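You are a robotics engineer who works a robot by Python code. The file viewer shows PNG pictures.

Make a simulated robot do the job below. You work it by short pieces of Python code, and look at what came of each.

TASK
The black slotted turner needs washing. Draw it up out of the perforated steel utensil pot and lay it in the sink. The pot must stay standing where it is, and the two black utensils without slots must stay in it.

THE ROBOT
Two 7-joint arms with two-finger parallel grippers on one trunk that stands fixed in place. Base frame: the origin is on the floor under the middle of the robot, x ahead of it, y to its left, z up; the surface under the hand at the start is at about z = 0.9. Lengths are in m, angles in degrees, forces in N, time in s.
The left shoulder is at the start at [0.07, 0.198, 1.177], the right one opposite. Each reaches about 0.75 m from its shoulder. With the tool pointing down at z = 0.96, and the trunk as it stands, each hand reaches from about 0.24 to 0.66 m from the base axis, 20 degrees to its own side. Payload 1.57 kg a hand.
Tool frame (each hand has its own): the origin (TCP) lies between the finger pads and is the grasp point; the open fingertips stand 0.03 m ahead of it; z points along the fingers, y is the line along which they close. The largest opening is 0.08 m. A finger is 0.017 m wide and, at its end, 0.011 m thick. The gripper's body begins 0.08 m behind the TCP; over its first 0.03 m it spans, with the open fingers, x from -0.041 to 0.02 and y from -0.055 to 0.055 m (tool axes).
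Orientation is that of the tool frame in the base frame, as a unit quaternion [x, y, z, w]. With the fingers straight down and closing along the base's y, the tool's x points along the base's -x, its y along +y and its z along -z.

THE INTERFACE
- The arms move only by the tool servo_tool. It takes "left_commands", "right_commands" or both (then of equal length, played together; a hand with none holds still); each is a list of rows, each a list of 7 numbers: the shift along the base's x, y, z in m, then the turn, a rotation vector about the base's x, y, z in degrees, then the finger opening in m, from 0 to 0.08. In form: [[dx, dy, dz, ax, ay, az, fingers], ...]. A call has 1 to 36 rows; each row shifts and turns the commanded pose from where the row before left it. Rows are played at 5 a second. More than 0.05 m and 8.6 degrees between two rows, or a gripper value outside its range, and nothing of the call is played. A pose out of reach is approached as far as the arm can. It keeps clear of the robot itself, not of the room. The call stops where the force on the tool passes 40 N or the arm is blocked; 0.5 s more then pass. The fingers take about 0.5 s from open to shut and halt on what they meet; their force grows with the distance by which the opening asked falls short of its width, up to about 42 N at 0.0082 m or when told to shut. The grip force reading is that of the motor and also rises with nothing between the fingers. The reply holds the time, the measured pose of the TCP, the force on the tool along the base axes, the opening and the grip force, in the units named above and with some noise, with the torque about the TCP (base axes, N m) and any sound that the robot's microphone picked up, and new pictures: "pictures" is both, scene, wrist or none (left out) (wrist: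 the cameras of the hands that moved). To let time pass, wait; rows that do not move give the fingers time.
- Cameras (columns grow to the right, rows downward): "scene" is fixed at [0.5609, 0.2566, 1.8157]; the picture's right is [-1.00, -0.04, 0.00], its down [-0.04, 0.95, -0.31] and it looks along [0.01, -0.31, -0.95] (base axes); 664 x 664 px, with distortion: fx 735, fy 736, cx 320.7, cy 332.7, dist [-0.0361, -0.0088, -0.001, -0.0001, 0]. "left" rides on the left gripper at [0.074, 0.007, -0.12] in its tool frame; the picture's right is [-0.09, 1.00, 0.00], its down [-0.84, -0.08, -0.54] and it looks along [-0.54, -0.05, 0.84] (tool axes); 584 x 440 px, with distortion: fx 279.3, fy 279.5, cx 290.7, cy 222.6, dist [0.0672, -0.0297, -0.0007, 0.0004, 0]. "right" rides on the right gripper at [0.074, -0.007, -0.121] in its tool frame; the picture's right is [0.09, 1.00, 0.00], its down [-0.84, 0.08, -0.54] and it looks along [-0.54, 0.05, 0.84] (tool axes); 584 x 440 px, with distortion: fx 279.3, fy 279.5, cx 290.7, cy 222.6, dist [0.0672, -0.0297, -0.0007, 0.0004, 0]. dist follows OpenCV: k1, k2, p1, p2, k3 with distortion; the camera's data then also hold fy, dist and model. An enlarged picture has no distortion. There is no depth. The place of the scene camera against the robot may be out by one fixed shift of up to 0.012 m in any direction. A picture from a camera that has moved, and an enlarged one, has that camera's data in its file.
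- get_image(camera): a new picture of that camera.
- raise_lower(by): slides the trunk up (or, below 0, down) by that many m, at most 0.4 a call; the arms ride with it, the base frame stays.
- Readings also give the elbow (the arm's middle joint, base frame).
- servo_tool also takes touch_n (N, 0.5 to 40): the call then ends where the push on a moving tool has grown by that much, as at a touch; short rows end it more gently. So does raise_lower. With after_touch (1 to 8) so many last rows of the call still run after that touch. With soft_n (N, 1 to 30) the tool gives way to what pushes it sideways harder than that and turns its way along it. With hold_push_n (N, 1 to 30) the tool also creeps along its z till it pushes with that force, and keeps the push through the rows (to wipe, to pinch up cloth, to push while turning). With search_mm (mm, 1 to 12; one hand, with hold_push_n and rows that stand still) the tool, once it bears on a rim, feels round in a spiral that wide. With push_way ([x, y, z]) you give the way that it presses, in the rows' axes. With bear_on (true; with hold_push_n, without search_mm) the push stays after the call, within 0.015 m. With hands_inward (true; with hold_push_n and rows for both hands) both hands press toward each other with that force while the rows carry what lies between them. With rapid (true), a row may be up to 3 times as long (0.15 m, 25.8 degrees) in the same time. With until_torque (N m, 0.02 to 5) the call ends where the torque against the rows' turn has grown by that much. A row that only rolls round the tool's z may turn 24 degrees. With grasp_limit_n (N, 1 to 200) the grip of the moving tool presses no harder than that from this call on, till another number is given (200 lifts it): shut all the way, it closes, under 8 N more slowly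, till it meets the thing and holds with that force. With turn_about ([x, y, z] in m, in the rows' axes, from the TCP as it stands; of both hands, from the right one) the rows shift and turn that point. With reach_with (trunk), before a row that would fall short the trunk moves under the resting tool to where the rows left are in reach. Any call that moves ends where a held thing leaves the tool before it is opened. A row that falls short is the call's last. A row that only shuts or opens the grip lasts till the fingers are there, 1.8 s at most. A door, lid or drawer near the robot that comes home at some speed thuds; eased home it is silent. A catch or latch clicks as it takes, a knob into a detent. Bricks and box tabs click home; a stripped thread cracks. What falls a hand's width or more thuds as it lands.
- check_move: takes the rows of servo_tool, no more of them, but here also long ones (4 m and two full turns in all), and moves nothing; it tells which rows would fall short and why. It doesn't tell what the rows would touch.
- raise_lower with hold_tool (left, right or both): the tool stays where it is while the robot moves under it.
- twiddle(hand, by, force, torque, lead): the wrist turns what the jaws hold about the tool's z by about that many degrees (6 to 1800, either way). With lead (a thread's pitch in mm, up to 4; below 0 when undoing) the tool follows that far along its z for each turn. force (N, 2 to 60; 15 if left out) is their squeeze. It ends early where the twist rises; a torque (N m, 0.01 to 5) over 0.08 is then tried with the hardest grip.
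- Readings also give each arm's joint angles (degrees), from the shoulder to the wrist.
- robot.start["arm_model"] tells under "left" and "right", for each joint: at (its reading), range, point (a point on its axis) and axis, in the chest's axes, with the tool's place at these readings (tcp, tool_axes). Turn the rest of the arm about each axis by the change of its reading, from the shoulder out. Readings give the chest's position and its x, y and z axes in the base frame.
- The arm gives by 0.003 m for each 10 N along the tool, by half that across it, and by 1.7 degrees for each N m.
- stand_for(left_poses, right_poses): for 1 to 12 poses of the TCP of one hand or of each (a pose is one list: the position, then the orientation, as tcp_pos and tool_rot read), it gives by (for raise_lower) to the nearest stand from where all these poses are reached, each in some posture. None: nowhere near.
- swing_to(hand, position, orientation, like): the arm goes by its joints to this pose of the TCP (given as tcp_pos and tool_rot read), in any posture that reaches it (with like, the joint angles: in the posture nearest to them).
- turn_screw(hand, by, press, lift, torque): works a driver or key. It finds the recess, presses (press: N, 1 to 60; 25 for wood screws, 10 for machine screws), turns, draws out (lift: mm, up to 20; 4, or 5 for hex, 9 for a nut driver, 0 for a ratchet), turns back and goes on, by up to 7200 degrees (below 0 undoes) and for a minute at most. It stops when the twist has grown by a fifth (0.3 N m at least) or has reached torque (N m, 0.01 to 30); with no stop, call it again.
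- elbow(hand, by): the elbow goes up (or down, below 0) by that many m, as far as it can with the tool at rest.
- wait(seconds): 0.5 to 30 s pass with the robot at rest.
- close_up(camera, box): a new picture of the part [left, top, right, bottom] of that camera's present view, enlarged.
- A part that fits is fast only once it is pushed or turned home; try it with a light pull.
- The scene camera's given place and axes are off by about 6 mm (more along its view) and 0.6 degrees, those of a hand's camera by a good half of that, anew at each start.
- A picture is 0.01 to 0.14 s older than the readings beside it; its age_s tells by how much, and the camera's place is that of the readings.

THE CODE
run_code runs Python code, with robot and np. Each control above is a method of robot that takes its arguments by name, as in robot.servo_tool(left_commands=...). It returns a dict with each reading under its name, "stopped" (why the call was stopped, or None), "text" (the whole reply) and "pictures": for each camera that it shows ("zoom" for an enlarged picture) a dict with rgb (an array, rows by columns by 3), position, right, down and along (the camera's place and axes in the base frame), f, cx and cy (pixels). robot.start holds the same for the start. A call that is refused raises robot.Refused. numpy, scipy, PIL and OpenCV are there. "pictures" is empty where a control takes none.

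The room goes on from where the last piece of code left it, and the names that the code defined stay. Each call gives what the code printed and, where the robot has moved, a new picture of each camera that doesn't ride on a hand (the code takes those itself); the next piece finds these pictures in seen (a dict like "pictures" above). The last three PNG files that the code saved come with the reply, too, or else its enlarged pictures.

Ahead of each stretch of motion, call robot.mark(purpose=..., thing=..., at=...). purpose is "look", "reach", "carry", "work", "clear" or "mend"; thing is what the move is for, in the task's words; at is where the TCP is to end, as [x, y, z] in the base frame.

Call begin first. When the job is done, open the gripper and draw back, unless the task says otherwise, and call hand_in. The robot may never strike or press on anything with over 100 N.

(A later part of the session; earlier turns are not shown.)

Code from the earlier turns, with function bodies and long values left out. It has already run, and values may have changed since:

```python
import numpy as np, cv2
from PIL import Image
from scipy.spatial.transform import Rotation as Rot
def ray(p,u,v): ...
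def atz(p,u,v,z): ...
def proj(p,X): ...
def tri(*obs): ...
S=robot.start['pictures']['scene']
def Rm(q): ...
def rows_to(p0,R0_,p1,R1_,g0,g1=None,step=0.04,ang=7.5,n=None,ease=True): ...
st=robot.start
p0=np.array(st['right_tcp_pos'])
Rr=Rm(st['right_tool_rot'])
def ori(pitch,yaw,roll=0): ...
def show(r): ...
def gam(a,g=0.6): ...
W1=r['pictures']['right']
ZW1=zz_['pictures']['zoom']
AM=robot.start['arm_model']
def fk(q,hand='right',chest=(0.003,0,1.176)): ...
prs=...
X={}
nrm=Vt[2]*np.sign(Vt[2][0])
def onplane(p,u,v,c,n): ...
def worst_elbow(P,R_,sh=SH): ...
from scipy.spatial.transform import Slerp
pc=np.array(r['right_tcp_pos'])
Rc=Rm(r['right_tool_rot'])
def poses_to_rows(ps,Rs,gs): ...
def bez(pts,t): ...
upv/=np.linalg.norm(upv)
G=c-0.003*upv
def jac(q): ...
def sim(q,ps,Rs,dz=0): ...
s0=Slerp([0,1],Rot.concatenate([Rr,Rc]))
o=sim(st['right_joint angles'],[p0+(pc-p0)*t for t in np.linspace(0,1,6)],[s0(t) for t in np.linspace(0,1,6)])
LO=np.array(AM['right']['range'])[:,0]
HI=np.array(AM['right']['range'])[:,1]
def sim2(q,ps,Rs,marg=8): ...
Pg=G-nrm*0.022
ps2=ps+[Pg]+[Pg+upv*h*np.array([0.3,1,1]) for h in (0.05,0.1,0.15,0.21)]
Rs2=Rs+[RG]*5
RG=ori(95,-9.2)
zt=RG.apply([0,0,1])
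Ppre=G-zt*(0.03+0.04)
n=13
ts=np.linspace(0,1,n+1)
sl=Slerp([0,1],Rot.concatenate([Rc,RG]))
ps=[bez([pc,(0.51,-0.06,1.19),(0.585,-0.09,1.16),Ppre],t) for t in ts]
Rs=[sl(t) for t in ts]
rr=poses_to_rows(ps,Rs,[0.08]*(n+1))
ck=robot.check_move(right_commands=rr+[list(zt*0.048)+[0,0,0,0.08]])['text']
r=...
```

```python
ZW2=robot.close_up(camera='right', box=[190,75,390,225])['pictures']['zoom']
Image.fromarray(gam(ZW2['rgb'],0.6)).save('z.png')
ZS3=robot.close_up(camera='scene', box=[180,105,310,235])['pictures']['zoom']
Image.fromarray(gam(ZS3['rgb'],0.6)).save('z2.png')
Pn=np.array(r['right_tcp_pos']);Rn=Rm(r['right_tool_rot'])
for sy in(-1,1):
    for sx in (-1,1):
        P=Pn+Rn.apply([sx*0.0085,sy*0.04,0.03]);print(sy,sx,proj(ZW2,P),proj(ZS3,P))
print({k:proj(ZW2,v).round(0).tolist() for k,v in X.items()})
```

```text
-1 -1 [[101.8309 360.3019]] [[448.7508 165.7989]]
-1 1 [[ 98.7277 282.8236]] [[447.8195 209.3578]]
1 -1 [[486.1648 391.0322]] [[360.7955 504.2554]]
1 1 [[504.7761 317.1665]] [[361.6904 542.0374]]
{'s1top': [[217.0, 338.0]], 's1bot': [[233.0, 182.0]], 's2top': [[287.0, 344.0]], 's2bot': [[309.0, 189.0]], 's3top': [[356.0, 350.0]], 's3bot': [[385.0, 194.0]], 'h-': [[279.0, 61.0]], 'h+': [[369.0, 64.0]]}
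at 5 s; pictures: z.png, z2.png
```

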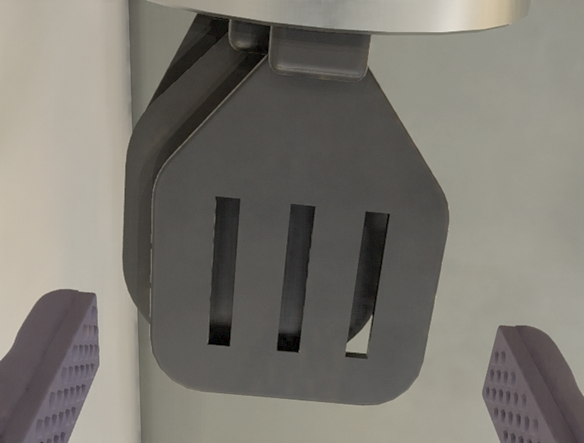

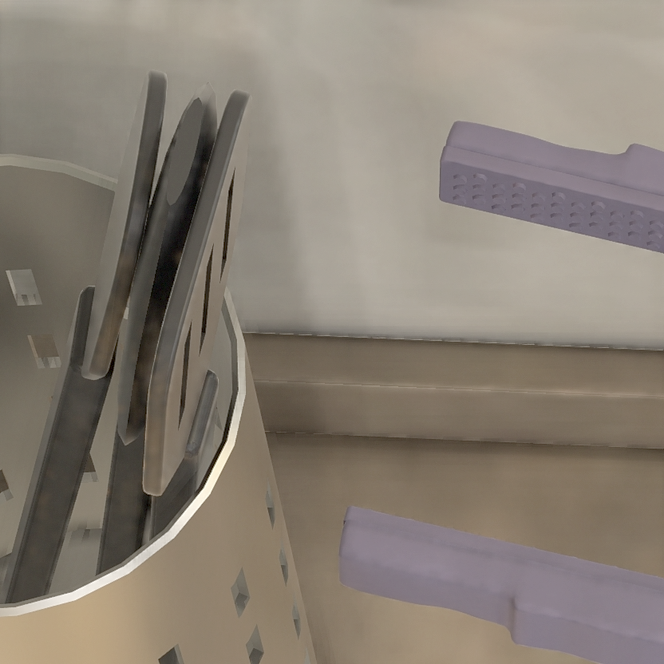

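```python
wo=np.array([-3.5,5]);so=np.array([-6,-4])
pr2={'s1top':((219,346),(235,170)),'s1bot':((228,198),(223,281)),'s2top':((288,352),(212,243)),'s2bot':((303,205),(202,353)),'s3top':((357,358),(191,320)),'s3bot':((378,212),(181,430))}
Y={}
for k,(a,b) in pr2.items():
    Y[k],e=tri((ZW2,*(a-wo)),(ZS3,*(b-so)));Y2,e2=tri((ZW2,*(a-wo)),(ZW1,*prs[k][0]))
    print(k,Y[k],np.round(e,4),Rn.inv().apply(Y[k]-Pn),Y2)
A=np.array(list(Y.values()));c2=A.mean(0);U,s,Vt=np.linalg.svd(A-c2);n2=Vt[2]*np.sign(Vt[2][0]);print(c2,n2,Rn.inv().apply(n2))
for k,uv in dict(Lt=(151,335),Lb=(155,190),Rt=(424,355),Rb=(449,210),T1=(195,391),T2=(370,404),N1=(268,60),N2=(369,68)).items():
    P=onplane(ZW2,*(uv-wo),c2,n2);print(k,P,Rn.inv().apply(P-Pn))
for dd in(0.008,0.016):
  for uv in[(124,260),(127,160),(372,300)]:
    P=onplane(ZW2,*(uv-wo),c2+n2*dd,n2);print(dd,uv,Rn.inv().apply(P-Pn))
```

```text
s1top [ 0.6745 -0.1616  1.1577] [0.001 0.001] [-0.0221 -0.0184  0.0687] [ 0.6738 -0.1607  1.1566]
s1bot [ 0.6808 -0.1607  1.1199] [0.001 0.001] [ 0.016  -0.0164  0.0716] [ 0.6803 -0.1618  1.1203]
s2top [ 0.6777 -0.1443  1.158 ] [0.001 0.001] [-0.0224 -0.0008  0.0691] [ 0.6764 -0.1432  1.1565]
s2bot [ 0.6839 -0.1433  1.1201] [0.0011 0.0011] [0.0159 0.0012 0.0719] [ 0.6828 -0.1443  1.1202]
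s3top [ 0.6804 -0.1267  1.1579] [0.001 0.001] [-0.0223  0.017   0.0689] [ 0.679  -0.1256  1.1564]
s3bot [ 0.6869 -0.1255  1.12  ] [0.0014 0.0014] [0.016  0.0193 0.072 ] [ 0.6854 -0.1268  1.1201]
[ 0.6807 -0.1437  1.1389] [ 0.9735 -0.1661  0.1574] [-0.0755 -0.0076  0.9971]
Lt [ 0.6722 -0.1778  1.1557] [-0.0201 -0.0348  0.0688]
Lb [ 0.6779 -0.1783  1.1201] [ 0.0159 -0.0342  0.0716]
Rt [ 0.684  -0.1091  1.1552] [-0.0197  0.035   0.0694]
Rb [ 0.6897 -0.1104  1.1187] [0.0173 0.0347 0.0722]
T1 [ 0.6718 -0.166   1.1702] [-0.0347 -0.0232  0.0678]
T2 [ 0.6796 -0.1204  1.1702] [-0.0347  0.0231  0.0682]
N1 [ 0.6865 -0.1555  1.0908] [ 0.0455 -0.0103  0.074 ]
N2 [ 0.6903 -0.1338  1.0904] [0.0459 0.0117 0.0742]
0.008 (124, 260) [-0.0044 -0.0428  0.078 ]
0.008 (127, 160) [ 0.0199 -0.042   0.0798]
0.008 (372, 300) [-0.0095  0.0208  0.0781]
0.016 (124, 260) [-0.0075 -0.0442  0.0858]
0.016 (127, 160) [ 0.0177 -0.0433  0.0877]
0.016 (372, 300) [-0.0128  0.0219  0.0859]
at 5 s; pictures: none, as the robot has not moved
```

```python
d=Rn.apply([0.003,0.0003,0.051]);Pg=Pn+d
rr=[list(d*f)+[0,0,0,0.08] for f in (0.3,0.3,0.2,0.12,0.08)]
print(robot.check_move(right_commands=rr)['text'])
robot.mark(purpose='reach',thing='black slotted turner',at=Pg.tolist())
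r=robot.servo_tool(right_commands=rr,touch_n=4,pictures='wrist');show(r)
ZW3=robot.close_up(camera='right', box=[190,105,390,255])['pictures']['zoom']
Image.fromarray(gam(ZW3['rgb'],0.6)).save('z.png')
ZS4=robot.close_up(camera='scene', box=[170,105,290,225])['pictures']['zoom']
Image.fromarray(gam(ZS4['rgb'],0.6)).save('z2.png')
```

```text
every row is in reach
{'stopped': None, 'time': 8.0, 'right_tcp_pos': [0.6637, -0.14, 1.1307], 'right_tool_rot': [0.054, 0.673, -0.061, 0.735], 'right_contact_force': [-0.5, 0.3, 0.3], 'right_torque': [-0.03, -0.02, 0.02], 'right_opening': 0.0801, 'right_gripper_force': 0.0, 'right_joint angles': [124.6, 16.8, -137.9, 93.8, -164.0, 68.6, -52.3], 'right_elbow': [0.2838, -0.2552, 1.2978], "right joints allow a turn about the tool's z of": [220.0, -120.0]}
at 8 s; pictures: scene, z.png, z2.png
```

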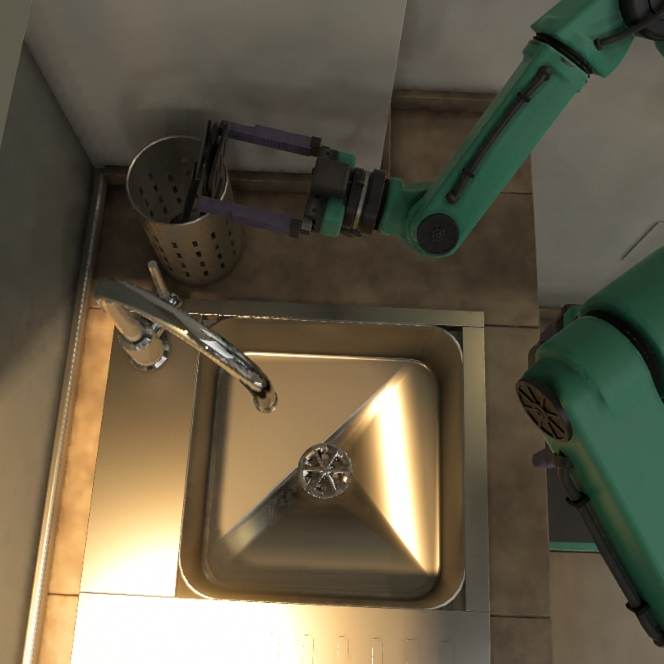

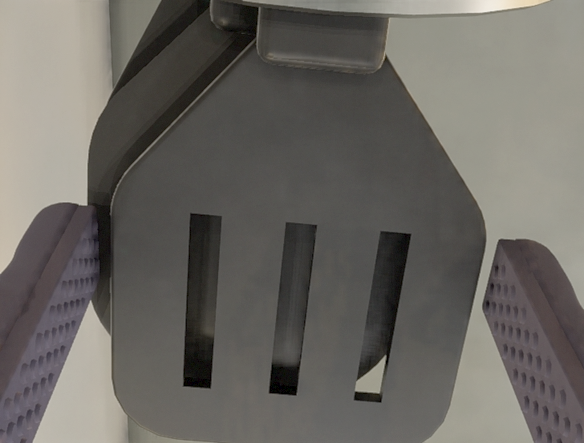

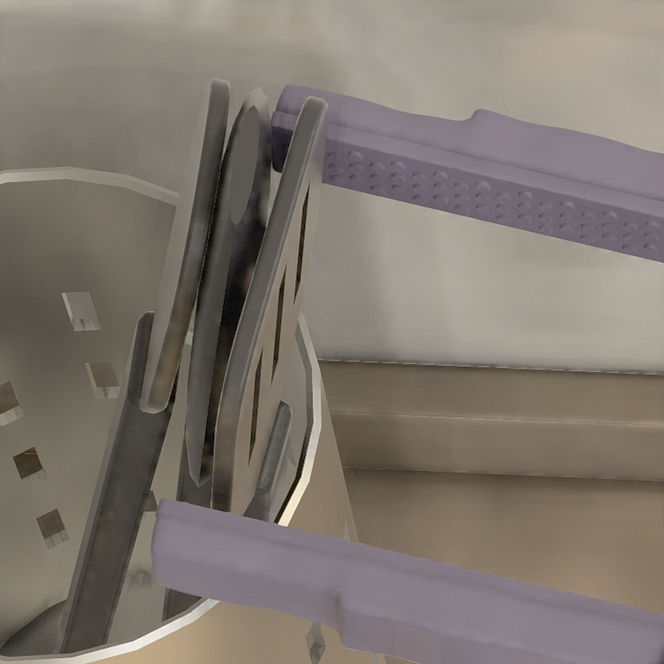

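```python
r=robot.servo_tool(right_commands=[[0,0,0,0,0,0,0.055]],grasp_limit_n=32,pictures='wrist');show(r)
ZW4=robot.close_up(camera='right', box=[190,105,390,255])['pictures']['zoom']
Image.fromarray(gam(ZW4['rgb'],0.6)).save('z.png')
ZS5=robot.close_up(camera='scene', box=[170,105,290,225])['pictures']['zoom']
Image.fromarray(gam(ZS5['rgb'],0.6)).save('z2.png')
```

```text
{'stopped': None, 'time': 8.9, 'right_tcp_pos': [0.6635, -0.1401, 1.1308], 'right_tool_rot': [0.054, 0.675, -0.06, 0.734], 'right_contact_force': [-0.3, 0.2, -1.0], 'right_mean force': [0.12, 0.15, 0.25], 'right_torque': [-0.01, 0.04, 0.01], 'right_opening': 0.0708, 'right_gripper_force': 29.1, 'right_joint angles': [124.8, 16.9, -137.9, 93.9, -163.8, 68.4, -52.5], 'right_elbow': [0.2845, -0.2528, 1.2976], "right joints allow a turn about the tool's z of": [220.0, -120.0]}
at 9 s; pictures: scene, z.png, z2.png
```

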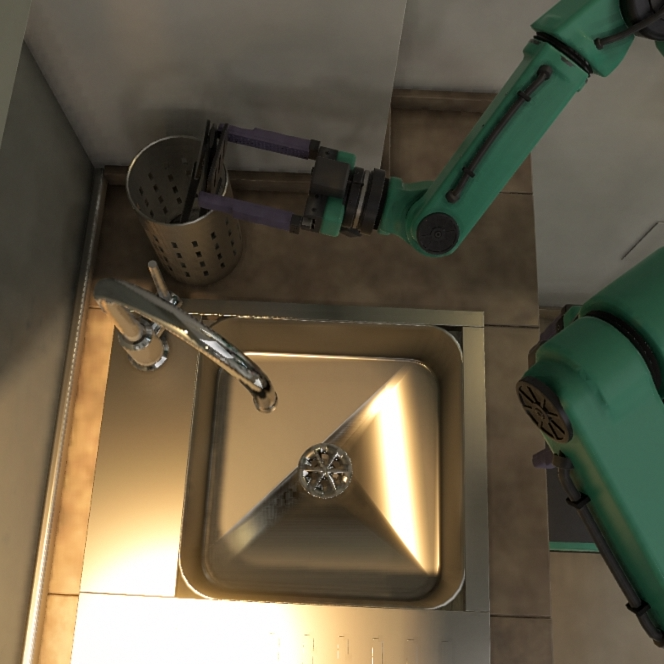

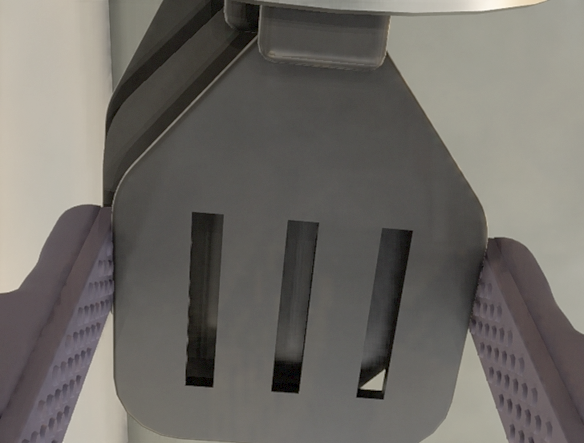

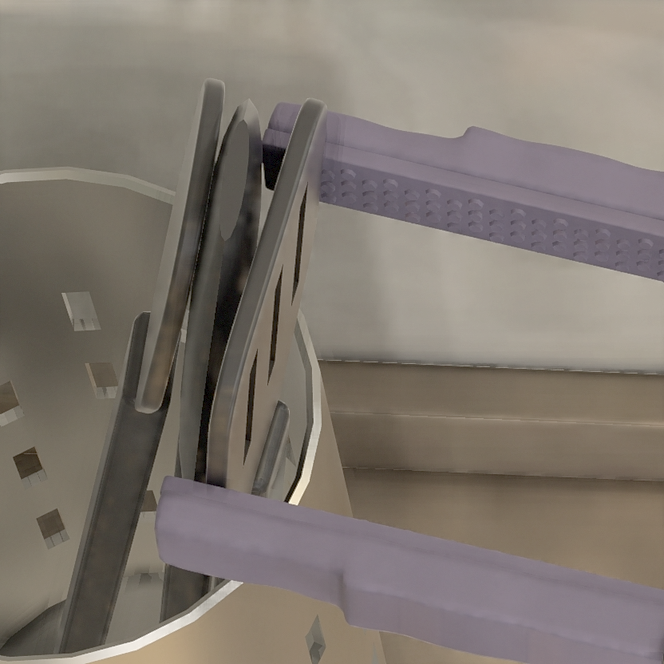

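```python
Pn=np.array(r['right_tcp_pos']);Rn=Rm(r['right_tool_rot'])
ld=np.array([-0.14,0.0,0.99])
rr=[list(ld*s_)+[0,0,0,0.055] for s_ in (0.005,0.01,0.015,0.02,0.02,0.012)]
print(robot.check_move(right_commands=rr+[list(ld*0.13)+[0,0,0,0.055]])['text'])
robot.mark(purpose='carry',thing='black slotted turner',at=(Pn+ld*0.21).tolist())
r=robot.servo_tool(right_commands=rr,pictures='wrist');show(r)
W5=r['pictures']['right'];Image.fromarray(gam(W5['rgb'])).save('w.png')
ZS6=robot.close_up(camera='scene', box=[110,80,320,290])['pictures']['zoom']
Image.fromarray(gam(ZS6['rgb'],0.6)).save('z2.png')
ZW5=robot.close_up(camera='right', box=[170,0,410,180])['pictures']['zoom']
Image.fromarray(gam(ZW5['rgb'],0.6)).save('z.png')
```

```text
every row is in reach
{'stopped': None, 'time': 10.7, 'right_tcp_pos': [0.6515, -0.1423, 1.2106], 'right_tool_rot': [0.054, 0.673, -0.06, 0.735], 'right_contact_force': [-0.4, 1.0, -0.2], 'right_torque': [0.01, 0.0, -0.03], 'right_opening': 0.0707, 'right_gripper_force': 29.4, 'right_joint angles': [136.8, 21.0, -135.7, 97.3, -155.1, 63.3, -61.0], 'right_elbow': [0.2512, -0.2684, 1.3375], "right joints allow a turn about the tool's z of": [250.0, -120.0]}
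at 11 s; pictures: scene, w.png, z2.png, z.png
```

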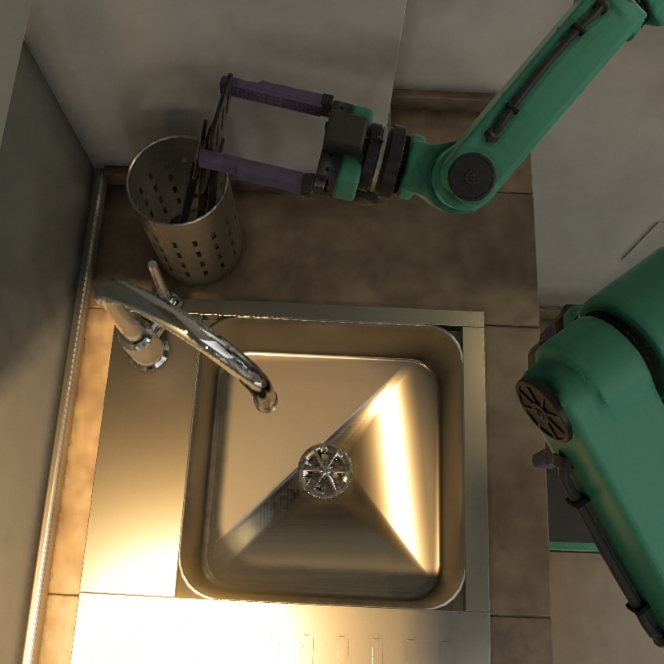

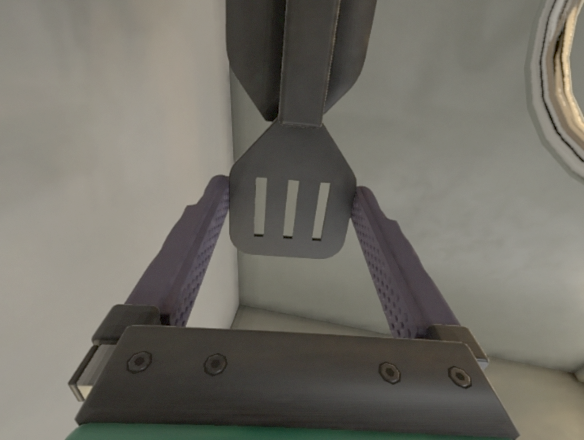

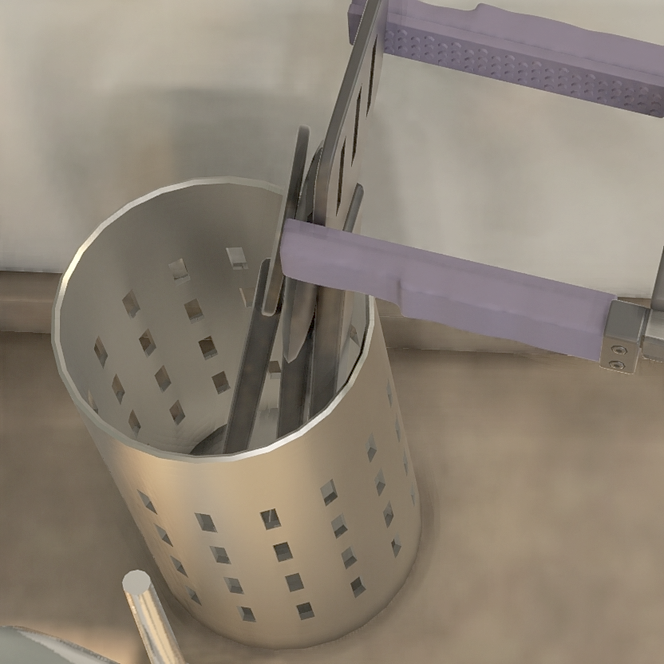

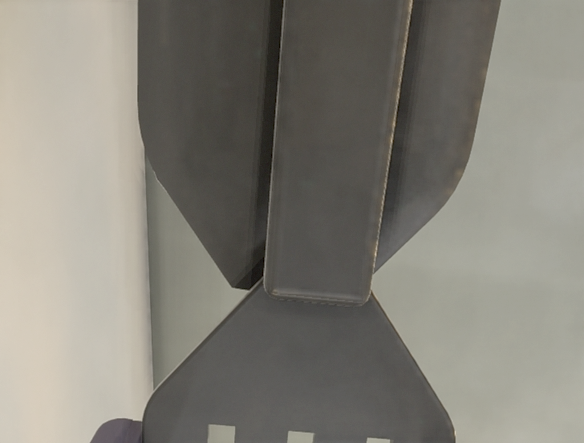

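```python
ld=np.array([-0.15,0.02,0.988])
rr=[list(ld*s_)+[0,0,0,0.055] for s_ in (0.012,0.022,0.025,0.025,0.022,0.016,0.008)]
r=robot.servo_tool(right_commands=rr,pictures='wrist');show(r)
W6=r['pictures']['right'];Image.fromarray(gam(W6['rgb'])).save('w.png')
ZS7=robot.close_up(camera='scene', box=[90,0,380,290])['pictures']['zoom']
Image.fromarray(gam(ZS7['rgb'],0.6)).save('z2.png')
L1=robot.get_image(camera='left')['pictures']['left'];Image.fromarray(gam(L1['rgb'],0.8)).save('left.png')
```

```text
{'stopped': None, 'time': 12.7, 'right_tcp_pos': [0.6327, -0.1389, 1.3398], 'right_tool_rot': [0.054, 0.673, -0.06, 0.735], 'right_contact_force': [-1.0, -0.4, -0.6], 'right_torque': [-0.02, 0.05, 0.01], 'right_opening': 0.0707, 'right_gripper_force': 28.9, 'right_joint angles': [147.5, 27.6, -126.2, 91.2, -138.5, 55.9, -85.3], 'right_elbow': [0.208, -0.292, 1.3648], "right joints allow a turn about the tool's z of": [290.0, -100.0]}
at 13 s; pictures: scene, w.png, z2.png, left.png
```

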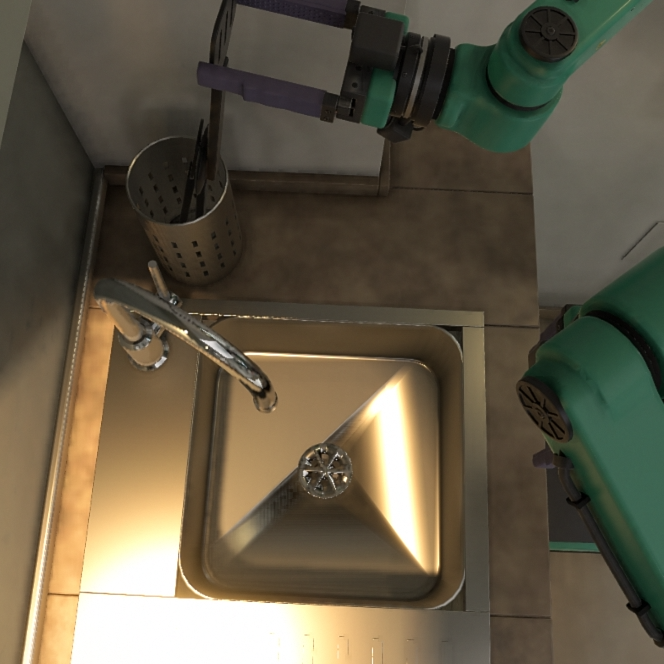

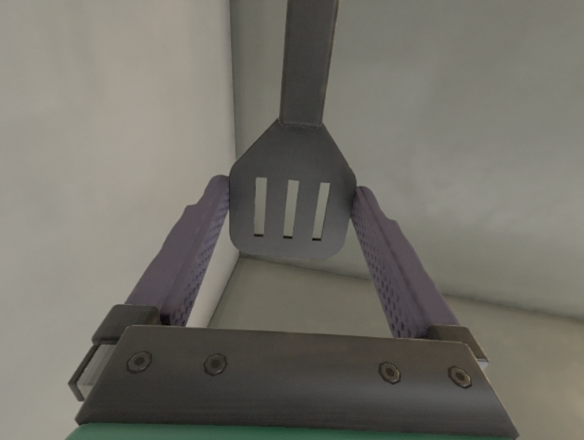

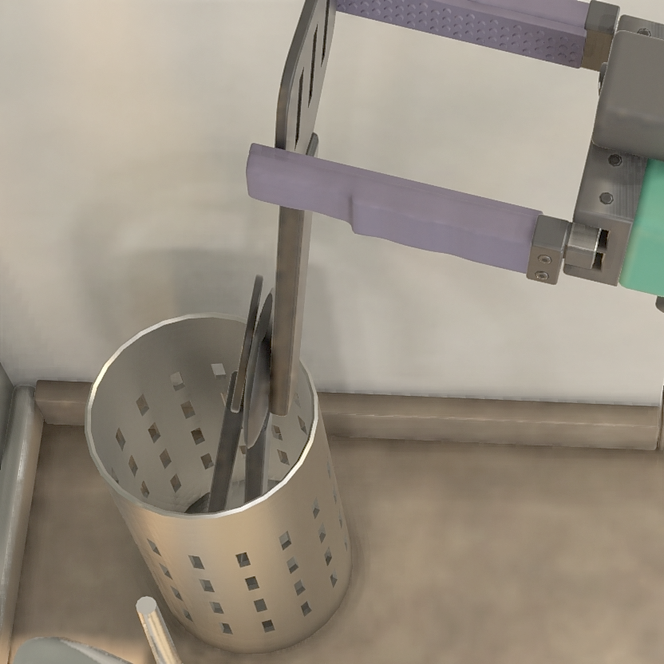

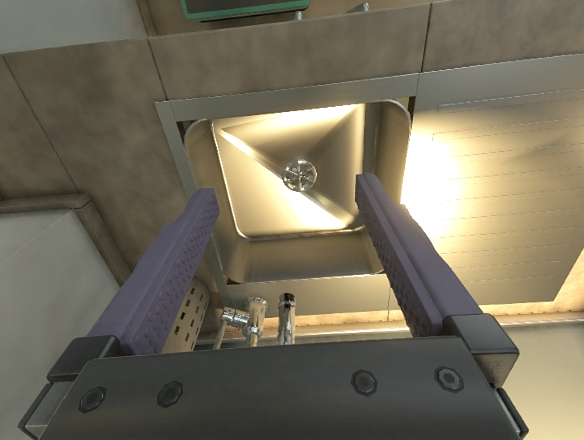

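```python
Pn=np.array(r['right_tcp_pos']);Rn=Rm(r['right_tool_rot'])
yt=Rn.apply([0,1,0])
for uv in [(279,413),(295,212)]:
    P=onplane(ZS7,*(np.array(uv)-so*0.45),Pn+yt*0.011,yt);print(P,Rn.inv().apply(P-Pn))
ZK=robot.close_up(camera='scene', box=[165,295,495,625])['pictures']['zoom']
Image.fromarray(ZK['rgb']).save('z.png')
ZL=robot.close_up(camera='left', box=[160,80,430,300])['pictures']['zoom']
Image.fromarray(ZL['rgb']).save('z2.png')
```

```text
[ 0.6936 -0.138   1.1153] [0.2289 0.011  0.04  ]
[ 0.6642 -0.133   1.2772] [0.065  0.011  0.0245]
at 13 s; pictures: z.png, z2.png
```

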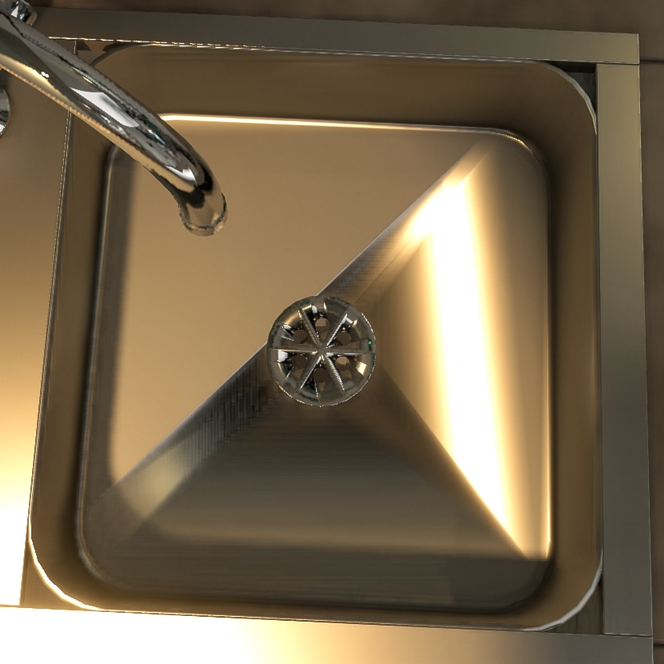

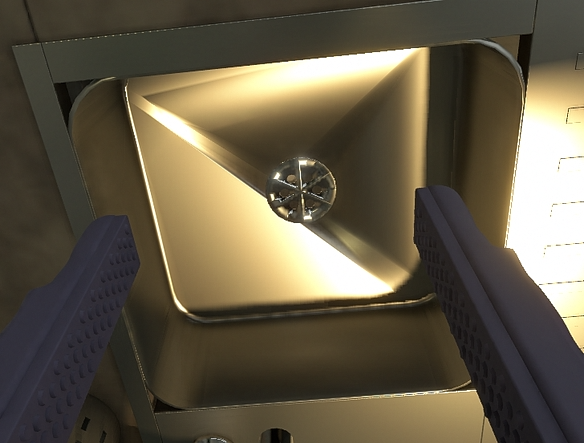

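```python
for zz in (0.74,0.75,0.76):
    print(zz,[atz(ZK,*uv,zz).round(3)[:2] for uv in [(330,123),(550,350),(330,605),(93,350)]],[atz(ZL,*uv,zz).round(3)[:2] for uv in [(147,190),(300,318),(455,130)]])
print([atz(ZK,*uv,0.9).round(3)[:2] for uv in [(330,50),(598,350),(330,622),(47,350)]])
print('tap top',tri((S,112,290),(W1,372,325)), tri((S,265,402),(W1,444,213)))
# final pose: tool about down, handle toward +y, level
def final_ori(yaw,tilt): return ori(-tilt,yaw)
for yaw in (-90,-105,-120):
    RF=final_ori(yaw,4.0)
    print(yaw,RF.apply([0.229,0,0.045]),RF.apply([0,0,0.03]))
```

```text
0.74 [array([ 0.56 , -0.055]), array([0.394, 0.111]), array([0.548, 0.292]), array([0.726, 0.124])] [array([ 0.543, -0.059]), array([0.738, 0.101]), array([0.506, 0.286])]
0.75 [array([ 0.56 , -0.052]), array([0.396, 0.112]), array([0.548, 0.291]), array([0.725, 0.125])] [array([ 0.539, -0.056]), array([0.731, 0.101]), array([0.502, 0.284])]
0.76 [array([ 0.56 , -0.049]), array([0.397, 0.114]), array([0.548, 0.291]), array([0.723, 0.126])] [array([ 0.535, -0.053]), array([0.724, 0.102]), array([0.499, 0.281])]
[array([ 0.562, -0.058]), array([0.389, 0.131]), array([0.549, 0.296]), array([0.73 , 0.145])]
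tap top (array([0.7674, 0.0146, 1.1667]), [np.float64(0.0029586155619254614), np.float64(0.0029586155619255243)]) (array([0.627 , 0.0871, 1.0432]), [np.float64(0.0006495581497981761), np.float64(0.0006495581497981453)])
-90 [-0.      0.2316 -0.0289] [-0.      0.0021 -0.0299]
-105 [ 0.0599  0.2237 -0.0289] [ 0.0005  0.002  -0.0299]
-120 [ 0.1158  0.2006 -0.0289] [ 0.001   0.0018 -0.0299]
at 13 s; pictures: none, as the robot has not moved
```

```python
RF=final_ori(-90,4.0);PF=np.array([0.487,0.025,0.84])
def seg(a,b,n=15): return np.linspace(a,b,n)
tap=np.vstack([seg((0.796,-0.005,0.9),(0.796,-0.005,1.13)),seg((0.796,-0.005,1.13),(0.76,0.015,1.18)),seg((0.76,0.015,1.18),(0.68,0.06,1.17)),seg((0.68,0.06,1.17),(0.635,0.083,1.11)),seg((0.635,0.083,1.11),(0.627,0.087,1.04))])
lefth=np.vstack([seg((0.375,0.075,1.19),(0.375,0.075,1.33)),seg((0.375,0.155,1.19),(0.375,0.155,1.33)),seg((0.375,0.115,1.3),(0.375,0.115,1.45)),seg((0.375,0.115,1.44),(0.24,0.33,1.3))])
pot=np.array([(0.74+0.06*np.cos(a),-0.156+0.06*np.sin(a),1.08) for a in np.linspace(0,6.28,30)])
def md(A,B): return np.linalg.norm(A[:,None]-B[None],axis=2).min()
n=28
tt=np.linspace(0,1,n+1);ss=0.5-0.5*np.cos(np.pi*tt);ss=0.55*ss+0.45*tt
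sl=Slerp([0,1],Rot.concatenate([Rn,RF]))
ctrl=[Pn,(0.53,-0.13,1.37),(0.51,-0.06,1.27),(0.487,0.025,1.12),(0.487,0.025,1.0),PF]
ps=[bez(ctrl,s_) for s_ in ss]
def sm(x): x=np.clip(x,0,1);return 0.5*x+0.5*(x*x*(3-2*x))
Rs=[sl(sm((s_-0.02)/0.76)) for s_ in ss]
o=sim2(r['right_joint angles'],ps,Rs,5)
for p_,R_,(q,pt) in zip(ps,Rs,o):
    tur=p_+R_.apply(seg((-0.038,0,0.02),(0.229,0,0.04)));hand=p_+R_.apply(seg((0,0,0.03),(0,0,-0.21)));fa=seg(pt[3],pt[5]);cam=p_+R_.apply([[0.074,0,-0.12]])
    print(p_.round(3),'end',tur[-1].round(3),'T:tap %.2f left %.2f pot %.2f | H:tap %.2f left %.2f | FA left %.2f cam %.2f'%(md(tur,tap),md(tur,lefth),md(tur,pot),md(hand,tap),md(hand,lefth),md(fa,lefth),md(cam,lefth)),'elb',pt[3].round(3),round(worst_elbow(p_,R_)[0],3),q.round(0))
rr=poses_to_rows(ps,Rs,[0.055]*(n+1))
A=np.array(rr);print(np.linalg.norm(A[:,:3],axis=1).max(),np.linalg.norm(A[:,3:6],axis=1).max())
print(robot.check_move(right_commands=rr+[[0,0,-0.07,0,0,0,0.055]])['text'])
```

```text
[ 0.633 -0.139  1.34 ] end [ 0.692 -0.149  1.115] T:tap 0.18 left 0.35 pot 0.04 | H:tap 0.25 left 0.19 | FA left 0.19 cam 0.24 elb [ 0.208 -0.294  1.364] -0.334 [ 148.   28. -126.   91. -138.   56.  -86.]
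[ 0.624 -0.138  1.342] end [ 0.683 -0.148  1.117] T:tap 0.18 left 0.35 pot 0.04 | H:tap 0.25 left 0.18 | FA left 0.18 cam 0.24 elb [ 0.203 -0.297  1.366] -0.337 [ 149.   28. -126.   93. -137.   57.  -86.]
[ 0.614 -0.136  1.344] end [ 0.669 -0.143  1.118] T:tap 0.19 left 0.34 pot 0.04 | H:tap 0.26 left 0.18 | FA left 0.18 cam 0.23 elb [ 0.198 -0.298  1.369] -0.337 [ 150.   29. -125.   94. -135.   59.  -86.]
[ 0.603 -0.134  1.344] end [ 0.653 -0.135  1.117] T:tap 0.19 left 0.33 pot 0.05 | H:tap 0.26 left 0.17 | FA left 0.17 cam 0.22 elb [ 0.194 -0.297  1.372] -0.335 [ 151.   28. -125.   95. -131.   61.  -87.]
[ 0.592 -0.13   1.343] end [ 0.635 -0.124  1.115] T:tap 0.19 left 0.32 pot 0.06 | H:tap 0.26 left 0.16 | FA left 0.16 cam 0.20 elb [ 0.191 -0.295  1.375] -0.331 [ 152.   28. -123.   95. -128.   64.  -87.]
[ 0.581 -0.125  1.34 ] end [ 0.615 -0.11   1.111] T:tap 0.19 left 0.30 pot 0.08 | H:tap 0.26 left 0.15 | FA left 0.15 cam 0.18 elb [ 0.19  -0.291  1.377] -0.324 [ 153.   27. -122.   95. -123.   67.  -87.]
[ 0.57  -0.119  1.335] end [ 0.594 -0.092  1.105] T:tap 0.18 left 0.28 pot 0.10 | H:tap 0.26 left 0.14 | FA left 0.14 cam 0.17 elb [ 0.19  -0.284  1.38 ] -0.315 [ 153.   26. -120.   94. -119.   71.  -87.]
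[ 0.559 -0.111  1.326] end [ 0.572 -0.07   1.098] T:tap 0.17 left 0.26 pot 0.13 | H:tap 0.25 left 0.12 | FA left 0.12 cam 0.14 elb [ 0.193 -0.276  1.382] -0.303 [ 152.   24. -118.   92. -114.   75.  -86.]
[ 0.549 -0.102  1.315] end [ 0.55  -0.044  1.09 ] T:tap 0.15 left 0.23 pot 0.16 | H:tap 0.24 left 0.11 | FA left 0.11 cam 0.12 elb [ 0.198 -0.265  1.382] -0.289 [ 151.   21. -117.   89. -108.   80.  -84.]
[ 0.54  -0.092  1.3  ] end [ 0.528 -0.014  1.081] T:tap 0.14 left 0.20 pot 0.19 | H:tap 0.23 left 0.10 | FA left 0.10 cam 0.10 elb [ 0.205 -0.253  1.381] -0.274 [ 149.   18. -115.   85. -103.   84.  -82.]
[ 0.531 -0.08   1.282] end [0.509 0.019 1.073] T:tap 0.14 left 0.18 pot 0.21 | H:tap 0.22 left 0.09 | FA left 0.09 cam 0.08 elb [ 0.214 -0.241  1.378] -0.258 [ 147.   16. -113.   81.  -98.   88.  -79.]
[ 0.523 -0.068  1.261] end [0.492 0.054 1.066] T:tap 0.14 left 0.16 pot 0.22 | H:tap 0.21 left 0.08 | FA left 0.08 cam 0.07 elb [ 0.225 -0.23   1.372] -0.243 [ 144.   13. -112.   77.  -93.   91.  -75.]
[ 0.516 -0.055  1.238] end [0.478 0.089 1.06 ] T:tap 0.15 left 0.15 pot 0.22 | H:tap 0.20 left 0.07 | FA left 0.07 cam 0.06 elb [ 0.237 -0.22   1.363] -0.231 [ 140.   11. -111.   72.  -88.   94.  -71.]
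[ 0.511 -0.043  1.213] end [0.469 0.123 1.055] T:tap 0.15 left 0.14 pot 0.21 | H:tap 0.19 left 0.07 | FA left 0.07 cam 0.05 elb [ 0.249 -0.213  1.352] -0.221 [ 136.    9. -110.   69.  -84.   95.  -67.]
[ 0.505 -0.031  1.185] end [0.464 0.153 1.05 ] T:tap 0.15 left 0.14 pot 0.20 | H:tap 0.18 left 0.07 | FA left 0.06 cam 0.06 elb [ 0.262 -0.209  1.339] -0.215 [ 132.    8. -109.   66.  -80.   96.  -62.]
[ 0.501 -0.02   1.157] end [0.463 0.18  1.044] T:tap 0.14 left 0.15 pot 0.20 | H:tap 0.17 left 0.07 | FA left 0.07 cam 0.07 elb [ 0.274 -0.208  1.324] -0.213 [ 128.    8. -109.   64.  -76.   95.  -58.]
[ 0.498 -0.01   1.127] end [0.466 0.202 1.037] T:tap 0.14 left 0.16 pot 0.20 | H:tap 0.16 left 0.08 | FA left 0.08 cam 0.08 elb [ 0.284 -0.21   1.307] -0.213 [ 123.    9. -108.   63.  -73.   94.  -53.]
[ 0.495 -0.001  1.098] end [0.47  0.22  1.028] T:tap 0.14 left 0.17 pot 0.20 | H:tap 0.16 left 0.10 | FA left 0.10 cam 0.09 elb [ 0.294 -0.214  1.29 ] -0.216 [ 119.   10. -108.   63.  -71.   91.  -50.]
[0.492 0.007 1.068] end [0.476 0.233 1.016] T:tap 0.14 left 0.19 pot 0.21 | H:tap 0.15 left 0.11 | FA left 0.11 cam 0.10 elb [ 0.301 -0.218  1.272] -0.22 [ 114.   11. -108.   63.  -69.   88.  -47.]
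[0.491 0.012 1.039] end [0.482 0.242 1.001] T:tap 0.14 left 0.21 pot 0.23 | H:tap 0.16 left 0.12 | FA left 0.12 cam 0.11 elb [ 0.308 -0.222  1.255] -0.223 [ 110.   11. -108.   63.  -68.   85.  -45.]
[0.489 0.017 1.011] end [0.488 0.248 0.984] T:tap 0.15 left 0.23 pot 0.24 | H:tap 0.16 left 0.13 | FA left 0.13 cam 0.13 elb [ 0.312 -0.225  1.239] -0.227 [ 106.   12. -109.   63.  -67.   82.  -44.]
[0.488 0.02  0.984] end [0.488 0.251 0.96 ] T:tap 0.16 left 0.26 pot 0.26 | H:tap 0.16 left 0.13 | FA left 0.13 cam 0.14 elb [ 0.315 -0.224  1.226] -0.226 [ 103.   12. -110.   63.  -68.   79.  -43.]
[0.488 0.022 0.958] end [0.488 0.254 0.934] T:tap 0.17 left 0.28 pot 0.27 | H:tap 0.16 left 0.13 | FA left 0.13 cam 0.16 elb [ 0.317 -0.222  1.214] -0.225 [ 101.   11. -111.   63.  -69.   76.  -43.]
[0.487 0.024 0.933] end [0.487 0.255 0.909] T:tap 0.19 left 0.30 pot 0.29 | H:tap 0.16 left 0.14 | FA left 0.13 cam 0.17 elb [ 0.319 -0.219  1.203] -0.223 [  98.   11. -112.   62.  -70.   73.  -43.]
[0.487 0.024 0.91 ] end [0.487 0.256 0.886] T:tap 0.21 left 0.32 pot 0.30 | H:tap 0.16 left 0.15 | FA left 0.14 cam 0.19 elb [ 0.32  -0.216  1.191] -0.221 [  96.   10. -113.   61.  -71.   71.  -43.]
[0.487 0.025 0.889] end [0.487 0.256 0.866] T:tap 0.22 left 0.34 pot 0.31 | H:tap 0.16 left 0.16 | FA left 0.15 cam 0.21 elb [ 0.321 -0.213  1.181] -0.218 [  93.    9. -114.   60.  -72.   69.  -43.]
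[0.487 0.025 0.871] end [0.487 0.256 0.847] T:tap 0.24 left 0.36 pot 0.33 | H:tap 0.16 left 0.17 | FA left 0.16 cam 0.22 elb [ 0.321 -0.209  1.171] -0.216 [  91.    8. -115.   58.  -72.   67.  -44.]
[0.487 0.025 0.854] end [0.487 0.256 0.83 ] T:tap 0.25 left 0.38 pot 0.34 | H:tap 0.16 left 0.18 | FA left 0.17 cam 0.24 elb [ 0.321 -0.206  1.162] -0.212 [  89.    7. -116.   57.  -73.   66.  -45.]
[0.487 0.025 0.84 ] end [0.487 0.256 0.816] T:tap 0.26 left 0.39 pot 0.35 | H:tap 0.16 left 0.19 | FA left 0.18 cam 0.25 elb [ 0.32  -0.203  1.154] -0.209 [  87.    7. -116.   55.  -73.   64.  -45.]
0.031242723764707377 9.189778934906789
every row is in reach
at 13 s; pictures: scene
```

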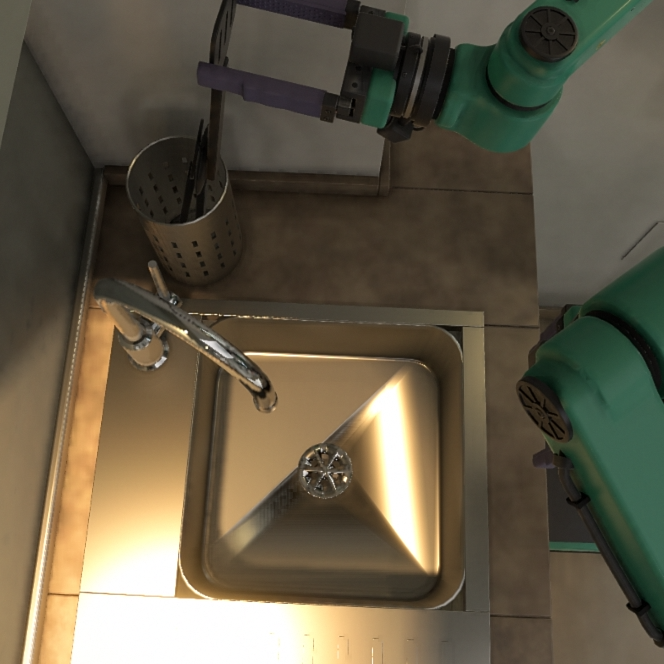

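```python
def evalp(ctrl,a,b,n=30,verbose=True):
    tt=np.linspace(0,1,n+1);ss=0.5-0.5*np.cos(np.pi*tt);ss=0.55*ss+0.45*tt
    ps=[bez(ctrl,s_) for s_ in ss]
    Rs=[sl(sm((s_-a)/b)) for s_ in ss]
    o=sim2(r['right_joint angles'],ps,Rs,5)
    for p_,R_,(q,pt) in zip(ps,Rs,o):
        tur=p_+R_.apply(seg((-0.038,0,0.02),(0.229,0,0.04)));hand=p_+R_.apply(seg((0,0,0.03),(0,0,-0.21)));fa=seg(pt[3],pt[5]);cam=p_+R_.apply([[0.074,0,-0.12]])
        print(p_.round(3),'end',tur[-1].round(3),'T:tap %.2f left %.2f pot %.2f | H:tap %.2f left %.2f | FA %.2f cam %.2f'%(md(tur,tap),md(tur,lefth),md(tur,pot),md(hand,tap),md(hand,lefth),md(fa,lefth),md(cam,lefth)),'elb',pt[3].round(3),round(worst_elbow(p_,R_)[0],3),q.round(0))
    rr=poses_to_rows(ps,Rs,[0.055]*(n+1))
    A=np.array(rr);print(np.linalg.norm(A[:,:3],axis=1).max(),np.linalg.norm(A[:,3:6],axis=1).max())
    return rr
PF=np.array([0.492,0.025,0.83])
ctrl=[Pn,(0.545,-0.14,1.38),(0.53,-0.18,1.22),(0.52,-0.18,1.05),(0.495,0.03,1.02),(0.492,0.025,0.98),PF]
rr=evalp(ctrl,0.02,0.7,n=32)
print(robot.check_move(right_commands=rr+[[0,0,-0.07,0,0,0,0.055]])['text'])
```

```text
[ 0.633 -0.139  1.34 ] end [ 0.692 -0.149  1.115] T:tap 0.18 left 0.35 pot 0.04 | H:tap 0.25 left 0.19 | FA 0.19 cam 0.24 elb [ 0.208 -0.294  1.364] -0.334 [ 148.   28. -126.   91. -138.   56.  -86.]
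[ 0.625 -0.139  1.343] end [ 0.684 -0.149  1.118] T:tap 0.18 left 0.35 pot 0.04 | H:tap 0.25 left 0.19 | FA 0.18 cam 0.24 elb [ 0.203 -0.297  1.366] -0.338 [ 149.   28. -126.   93. -137.   57.  -86.]
[ 0.616 -0.14   1.345] end [ 0.673 -0.147  1.119] T:tap 0.19 left 0.34 pot 0.04 | H:tap 0.26 left 0.18 | FA 0.18 cam 0.23 elb [ 0.198 -0.3    1.368] -0.339 [ 150.   29. -126.   94. -135.   58.  -87.]
[ 0.607 -0.141  1.345] end [ 0.659 -0.143  1.118] T:tap 0.19 left 0.34 pot 0.04 | H:tap 0.26 left 0.18 | FA 0.18 cam 0.23 elb [ 0.193 -0.301  1.37 ] -0.34 [ 151.   29. -125.   95. -133.   60.  -87.]
[ 0.598 -0.142  1.342] end [ 0.643 -0.139  1.114] T:tap 0.20 left 0.33 pot 0.05 | H:tap 0.27 left 0.17 | FA 0.17 cam 0.22 elb [ 0.19  -0.303  1.371] -0.34 [ 152.   30. -125.   96. -130.   62.  -88.]
[ 0.589 -0.144  1.337] end [ 0.627 -0.133  1.108] T:tap 0.20 left 0.33 pot 0.06 | H:tap 0.27 left 0.17 | FA 0.17 cam 0.21 elb [ 0.187 -0.304  1.372] -0.339 [ 153.   30. -124.   97. -126.   64.  -87.]
[ 0.58  -0.146  1.328] end [ 0.609 -0.125  1.099] T:tap 0.20 left 0.31 pot 0.08 | H:tap 0.27 left 0.16 | FA 0.16 cam 0.20 elb [ 0.186 -0.304  1.373] -0.338 [ 153.   30. -123.   97. -123.   67.  -87.]
[ 0.571 -0.148  1.316] end [ 0.59  -0.115  1.087] T:tap 0.20 left 0.30 pot 0.10 | H:tap 0.27 left 0.16 | FA 0.16 cam 0.19 elb [ 0.186 -0.304  1.373] -0.336 [ 153.   30. -123.   97. -119.   70.  -86.]
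[ 0.563 -0.15   1.301] end [ 0.571 -0.102  1.073] T:tap 0.20 left 0.28 pot 0.12 | H:tap 0.26 left 0.15 | FA 0.15 cam 0.18 elb [ 0.189 -0.303  1.372] -0.333 [ 152.   30. -122.   97. -115.   74.  -84.]
[ 0.556 -0.151  1.282] end [ 0.552 -0.086  1.058] T:tap 0.19 left 0.27 pot 0.13 | H:tap 0.26 left 0.15 | FA 0.15 cam 0.17 elb [ 0.193 -0.301  1.37 ] -0.329 [ 151.   30. -121.   96. -111.   77.  -82.]
[ 0.549 -0.15   1.26 ] end [ 0.535 -0.067  1.044] T:tap 0.18 left 0.25 pot 0.15 | H:tap 0.26 left 0.14 | FA 0.14 cam 0.16 elb [ 0.2   -0.298  1.367] -0.324 [ 149.   29. -121.   95. -107.   79.  -79.]
[ 0.542 -0.148  1.236] end [ 0.518 -0.045  1.03 ] T:tap 0.17 left 0.24 pot 0.16 | H:tap 0.25 left 0.14 | FA 0.14 cam 0.15 elb [ 0.208 -0.295  1.363] -0.319 [ 147.   28. -120.   93. -103.   82.  -76.]
[ 0.536 -0.144  1.211] end [ 0.504 -0.02   1.017] T:tap 0.16 left 0.23 pot 0.16 | H:tap 0.25 left 0.13 | FA 0.13 cam 0.14 elb [ 0.219 -0.292  1.356] -0.314 [ 144.   27. -119.   91.  -98.   84.  -72.]
[ 0.531 -0.138  1.185] end [0.493 0.008 1.008] T:tap 0.16 left 0.22 pot 0.16 | H:tap 0.25 left 0.13 | FA 0.13 cam 0.13 elb [ 0.23  -0.288  1.348] -0.308 [ 140.   27. -119.   88.  -93.   85.  -69.]
[ 0.526 -0.129  1.159] end [0.485 0.036 1.   ] T:tap 0.15 left 0.21 pot 0.16 | H:tap 0.24 left 0.13 | FA 0.13 cam 0.12 elb [ 0.242 -0.285  1.338] -0.301 [ 136.   26. -118.   85.  -89.   86.  -66.]
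[ 0.522 -0.117  1.133] end [0.48  0.066 0.996] T:tap 0.15 left 0.21 pot 0.15 | H:tap 0.23 left 0.14 | FA 0.14 cam 0.12 elb [ 0.254 -0.281  1.327] -0.295 [ 132.   25. -117.   82.  -84.   86.  -62.]
[ 0.518 -0.104  1.108] end [0.479 0.094 0.993] T:tap 0.15 left 0.21 pot 0.15 | H:tap 0.22 left 0.14 | FA 0.14 cam 0.12 elb [ 0.265 -0.276  1.314] -0.288 [ 128.   24. -117.   79.  -80.   86.  -59.]
[ 0.514 -0.089  1.085] end [0.481 0.121 0.991] T:tap 0.14 left 0.21 pot 0.16 | H:tap 0.21 left 0.15 | FA 0.15 cam 0.12 elb [ 0.276 -0.272  1.3  ] -0.282 [ 124.   23. -116.   76.  -76.   85.  -57.]
[ 0.51  -0.073  1.063] end [0.484 0.146 0.989] T:tap 0.14 left 0.22 pot 0.17 | H:tap 0.20 left 0.16 | FA 0.15 cam 0.12 elb [ 0.286 -0.267  1.286] -0.275 [ 120.   22. -115.   73.  -72.   84.  -54.]
[ 0.507 -0.056  1.043] end [0.489 0.169 0.987] T:tap 0.14 left 0.22 pot 0.18 | H:tap 0.19 left 0.16 | FA 0.16 cam 0.13 elb [ 0.294 -0.262  1.272] -0.268 [ 116.   21. -115.   70.  -69.   83.  -52.]
[ 0.504 -0.04   1.025] end [0.494 0.188 0.984] T:tap 0.14 left 0.23 pot 0.20 | H:tap 0.18 left 0.16 | FA 0.16 cam 0.13 elb [ 0.3   -0.257  1.258] -0.262 [ 112.   19. -114.   68.  -67.   81.  -50.]
[ 0.501 -0.025  1.007] end [0.498 0.205 0.978] T:tap 0.14 left 0.24 pot 0.22 | H:tap 0.17 left 0.16 | FA 0.16 cam 0.14 elb [ 0.306 -0.251  1.245] -0.255 [ 109.   18. -114.   66.  -65.   80.  -49.]
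[ 0.499 -0.012  0.99 ] end [0.499 0.219 0.966] T:tap 0.15 left 0.26 pot 0.23 | H:tap 0.16 left 0.16 | FA 0.16 cam 0.15 elb [ 0.31  -0.244  1.236] -0.248 [ 106.   16. -114.   65.  -64.   78.  -47.]
[ 0.497 -0.001  0.974] end [0.497 0.23  0.95 ] T:tap 0.16 left 0.27 pot 0.25 | H:tap 0.16 left 0.15 | FA 0.15 cam 0.15 elb [ 0.313 -0.235  1.228] -0.24 [ 105.   14. -114.   64.  -65.   76.  -46.]
[0.495 0.008 0.957] end [0.495 0.239 0.933] T:tap 0.17 left 0.28 pot 0.26 | H:tap 0.16 left 0.15 | FA 0.14 cam 0.16 elb [ 0.316 -0.228  1.221] -0.233 [ 103.   13. -115.   63.  -65.   74.  -46.]
[0.494 0.014 0.941] end [0.494 0.246 0.917] T:tap 0.18 left 0.30 pot 0.27 | H:tap 0.15 left 0.15 | FA 0.14 cam 0.17 elb [ 0.318 -0.222  1.212] -0.227 [ 101.   11. -115.   62.  -66.   72.  -45.]
[0.493 0.019 0.924] end [0.493 0.25  0.9  ] T:tap 0.19 left 0.31 pot 0.29 | H:tap 0.15 left 0.15 | FA 0.14 cam 0.18 elb [ 0.319 -0.216  1.204] -0.223 [  99.   10. -116.   61.  -67.   71.  -45.]
[0.493 0.022 0.907] end [0.493 0.253 0.883] T:tap 0.21 left 0.33 pot 0.30 | H:tap 0.15 left 0.15 | FA 0.15 cam 0.20 elb [ 0.32  -0.212  1.195] -0.219 [  97.    9. -117.   60.  -67.   69.  -45.]
[0.492 0.024 0.891] end [0.492 0.255 0.867] T:tap 0.22 left 0.34 pot 0.31 | H:tap 0.15 left 0.16 | FA 0.15 cam 0.21 elb [ 0.321 -0.208  1.186] -0.216 [  95.    8. -118.   58.  -68.   68.  -45.]
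[0.492 0.025 0.874] end [0.492 0.256 0.85 ] T:tap 0.23 left 0.36 pot 0.32 | H:tap 0.15 left 0.17 | FA 0.16 cam 0.22 elb [ 0.321 -0.205  1.177] -0.213 [  93.    7. -118.   57.  -68.   66.  -46.]
[0.492 0.025 0.858] end [0.492 0.256 0.834] T:tap 0.25 left 0.37 pot 0.33 | H:tap 0.15 left 0.18 | FA 0.17 cam 0.24 elb [ 0.321 -0.201  1.168] -0.209 [  91.    6. -119.   55.  -69.   65.  -46.]
[0.492 0.025 0.843] end [0.492 0.256 0.82 ] T:tap 0.26 left 0.39 pot 0.34 | H:tap 0.15 left 0.19 | FA 0.17 cam 0.25 elb [ 0.321 -0.198  1.16 ] -0.206 [  89.    5. -119.   54.  -69.   63.  -47.]
[0.492 0.025 0.83 ] end [0.492 0.256 0.806] T:tap 0.27 left 0.40 pot 0.35 | H:tap 0.16 left 0.20 | FA 0.18 cam 0.26 elb [ 0.32  -0.195  1.152] -0.203 [  87.    5. -120.   52.  -69.   62.  -47.]
0.028443652512262836 8.638639597631892
every row is in reach
at 13 s; pictures: scene
```

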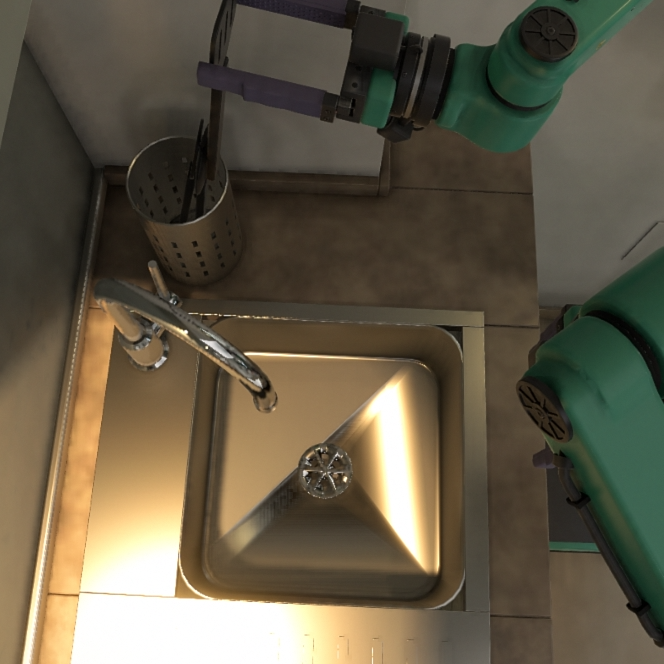

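```python
import io,contextlib
with contextlib.redirect_stdout(io.StringIO()): rr=evalp(ctrl,0.02,0.7,n=34)
A=np.array(rr);print(np.linalg.norm(A[:,3:6],axis=1).max())
robot.mark(purpose='carry',thing='black slotted turner',at=[0.492,0.025,0.778])
r=robot.servo_tool(right_commands=rr,pictures='wrist');print(r['text'])
W7=r['pictures']['right'];Image.fromarray(W7['rgb']).save('w.png')
ZK2=robot.close_up(camera='scene', box=[165,295,495,625])['pictures']['zoom']
Image.fromarray(ZK2['rgb']).save('z.png')
ZL2=robot.close_up(camera='left', box=[160,80,430,300])['pictures']['zoom']
Image.fromarray(ZL2['rgb']).save('z2.png')
```

```text
8.135171166976674
time: 20.6
left_tcp_pos: [0.3738, 0.1133, 1.224]
left_tool_rot: [0.0, 1.0, 0.0, -0.001]
left_contact_force: [0.3, 0.1, 0.6]
left_torque: [0.0, -0.04, -0.02]
left_opening: 0.0801
left_gripper_force: 0.0
left_joint angles: [126.4, 38.6, -89.0, 84.0, -62.3, 115.4, -128.0]
left_elbow: [0.2408, 0.3347, 1.301]
right_tcp_pos: [0.4909, 0.0257, 0.8301]
right_tool_rot: [0.706, 0.707, 0.026, -0.022]
right_contact_force: [0.3, 0.1, -0.6]
right_torque: [-0.01, 0.02, 0.02]
right_opening: 0.0707
right_gripper_force: 29.5
right_joint angles: [85.6, 5.9, -115.2, 52.4, -74.5, 64.1, -46.3]
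right_elbow: [0.3191, -0.1984, 1.1443]
right joints allow a turn about the tool's z of: [220.0, -120.0]
trunk travel left (down, up): [-0.75, 0.19]
chest position: [0.003, 0.0003, 1.175]
chest axes: [[1.0, 0.0, -0.003], [0.0, 1.0, -0.0006], [0.003, 0.0006, 1.0]]
stops so far: 1
at 21 s; pictures: scene, w.png, z.png, z2.png
```

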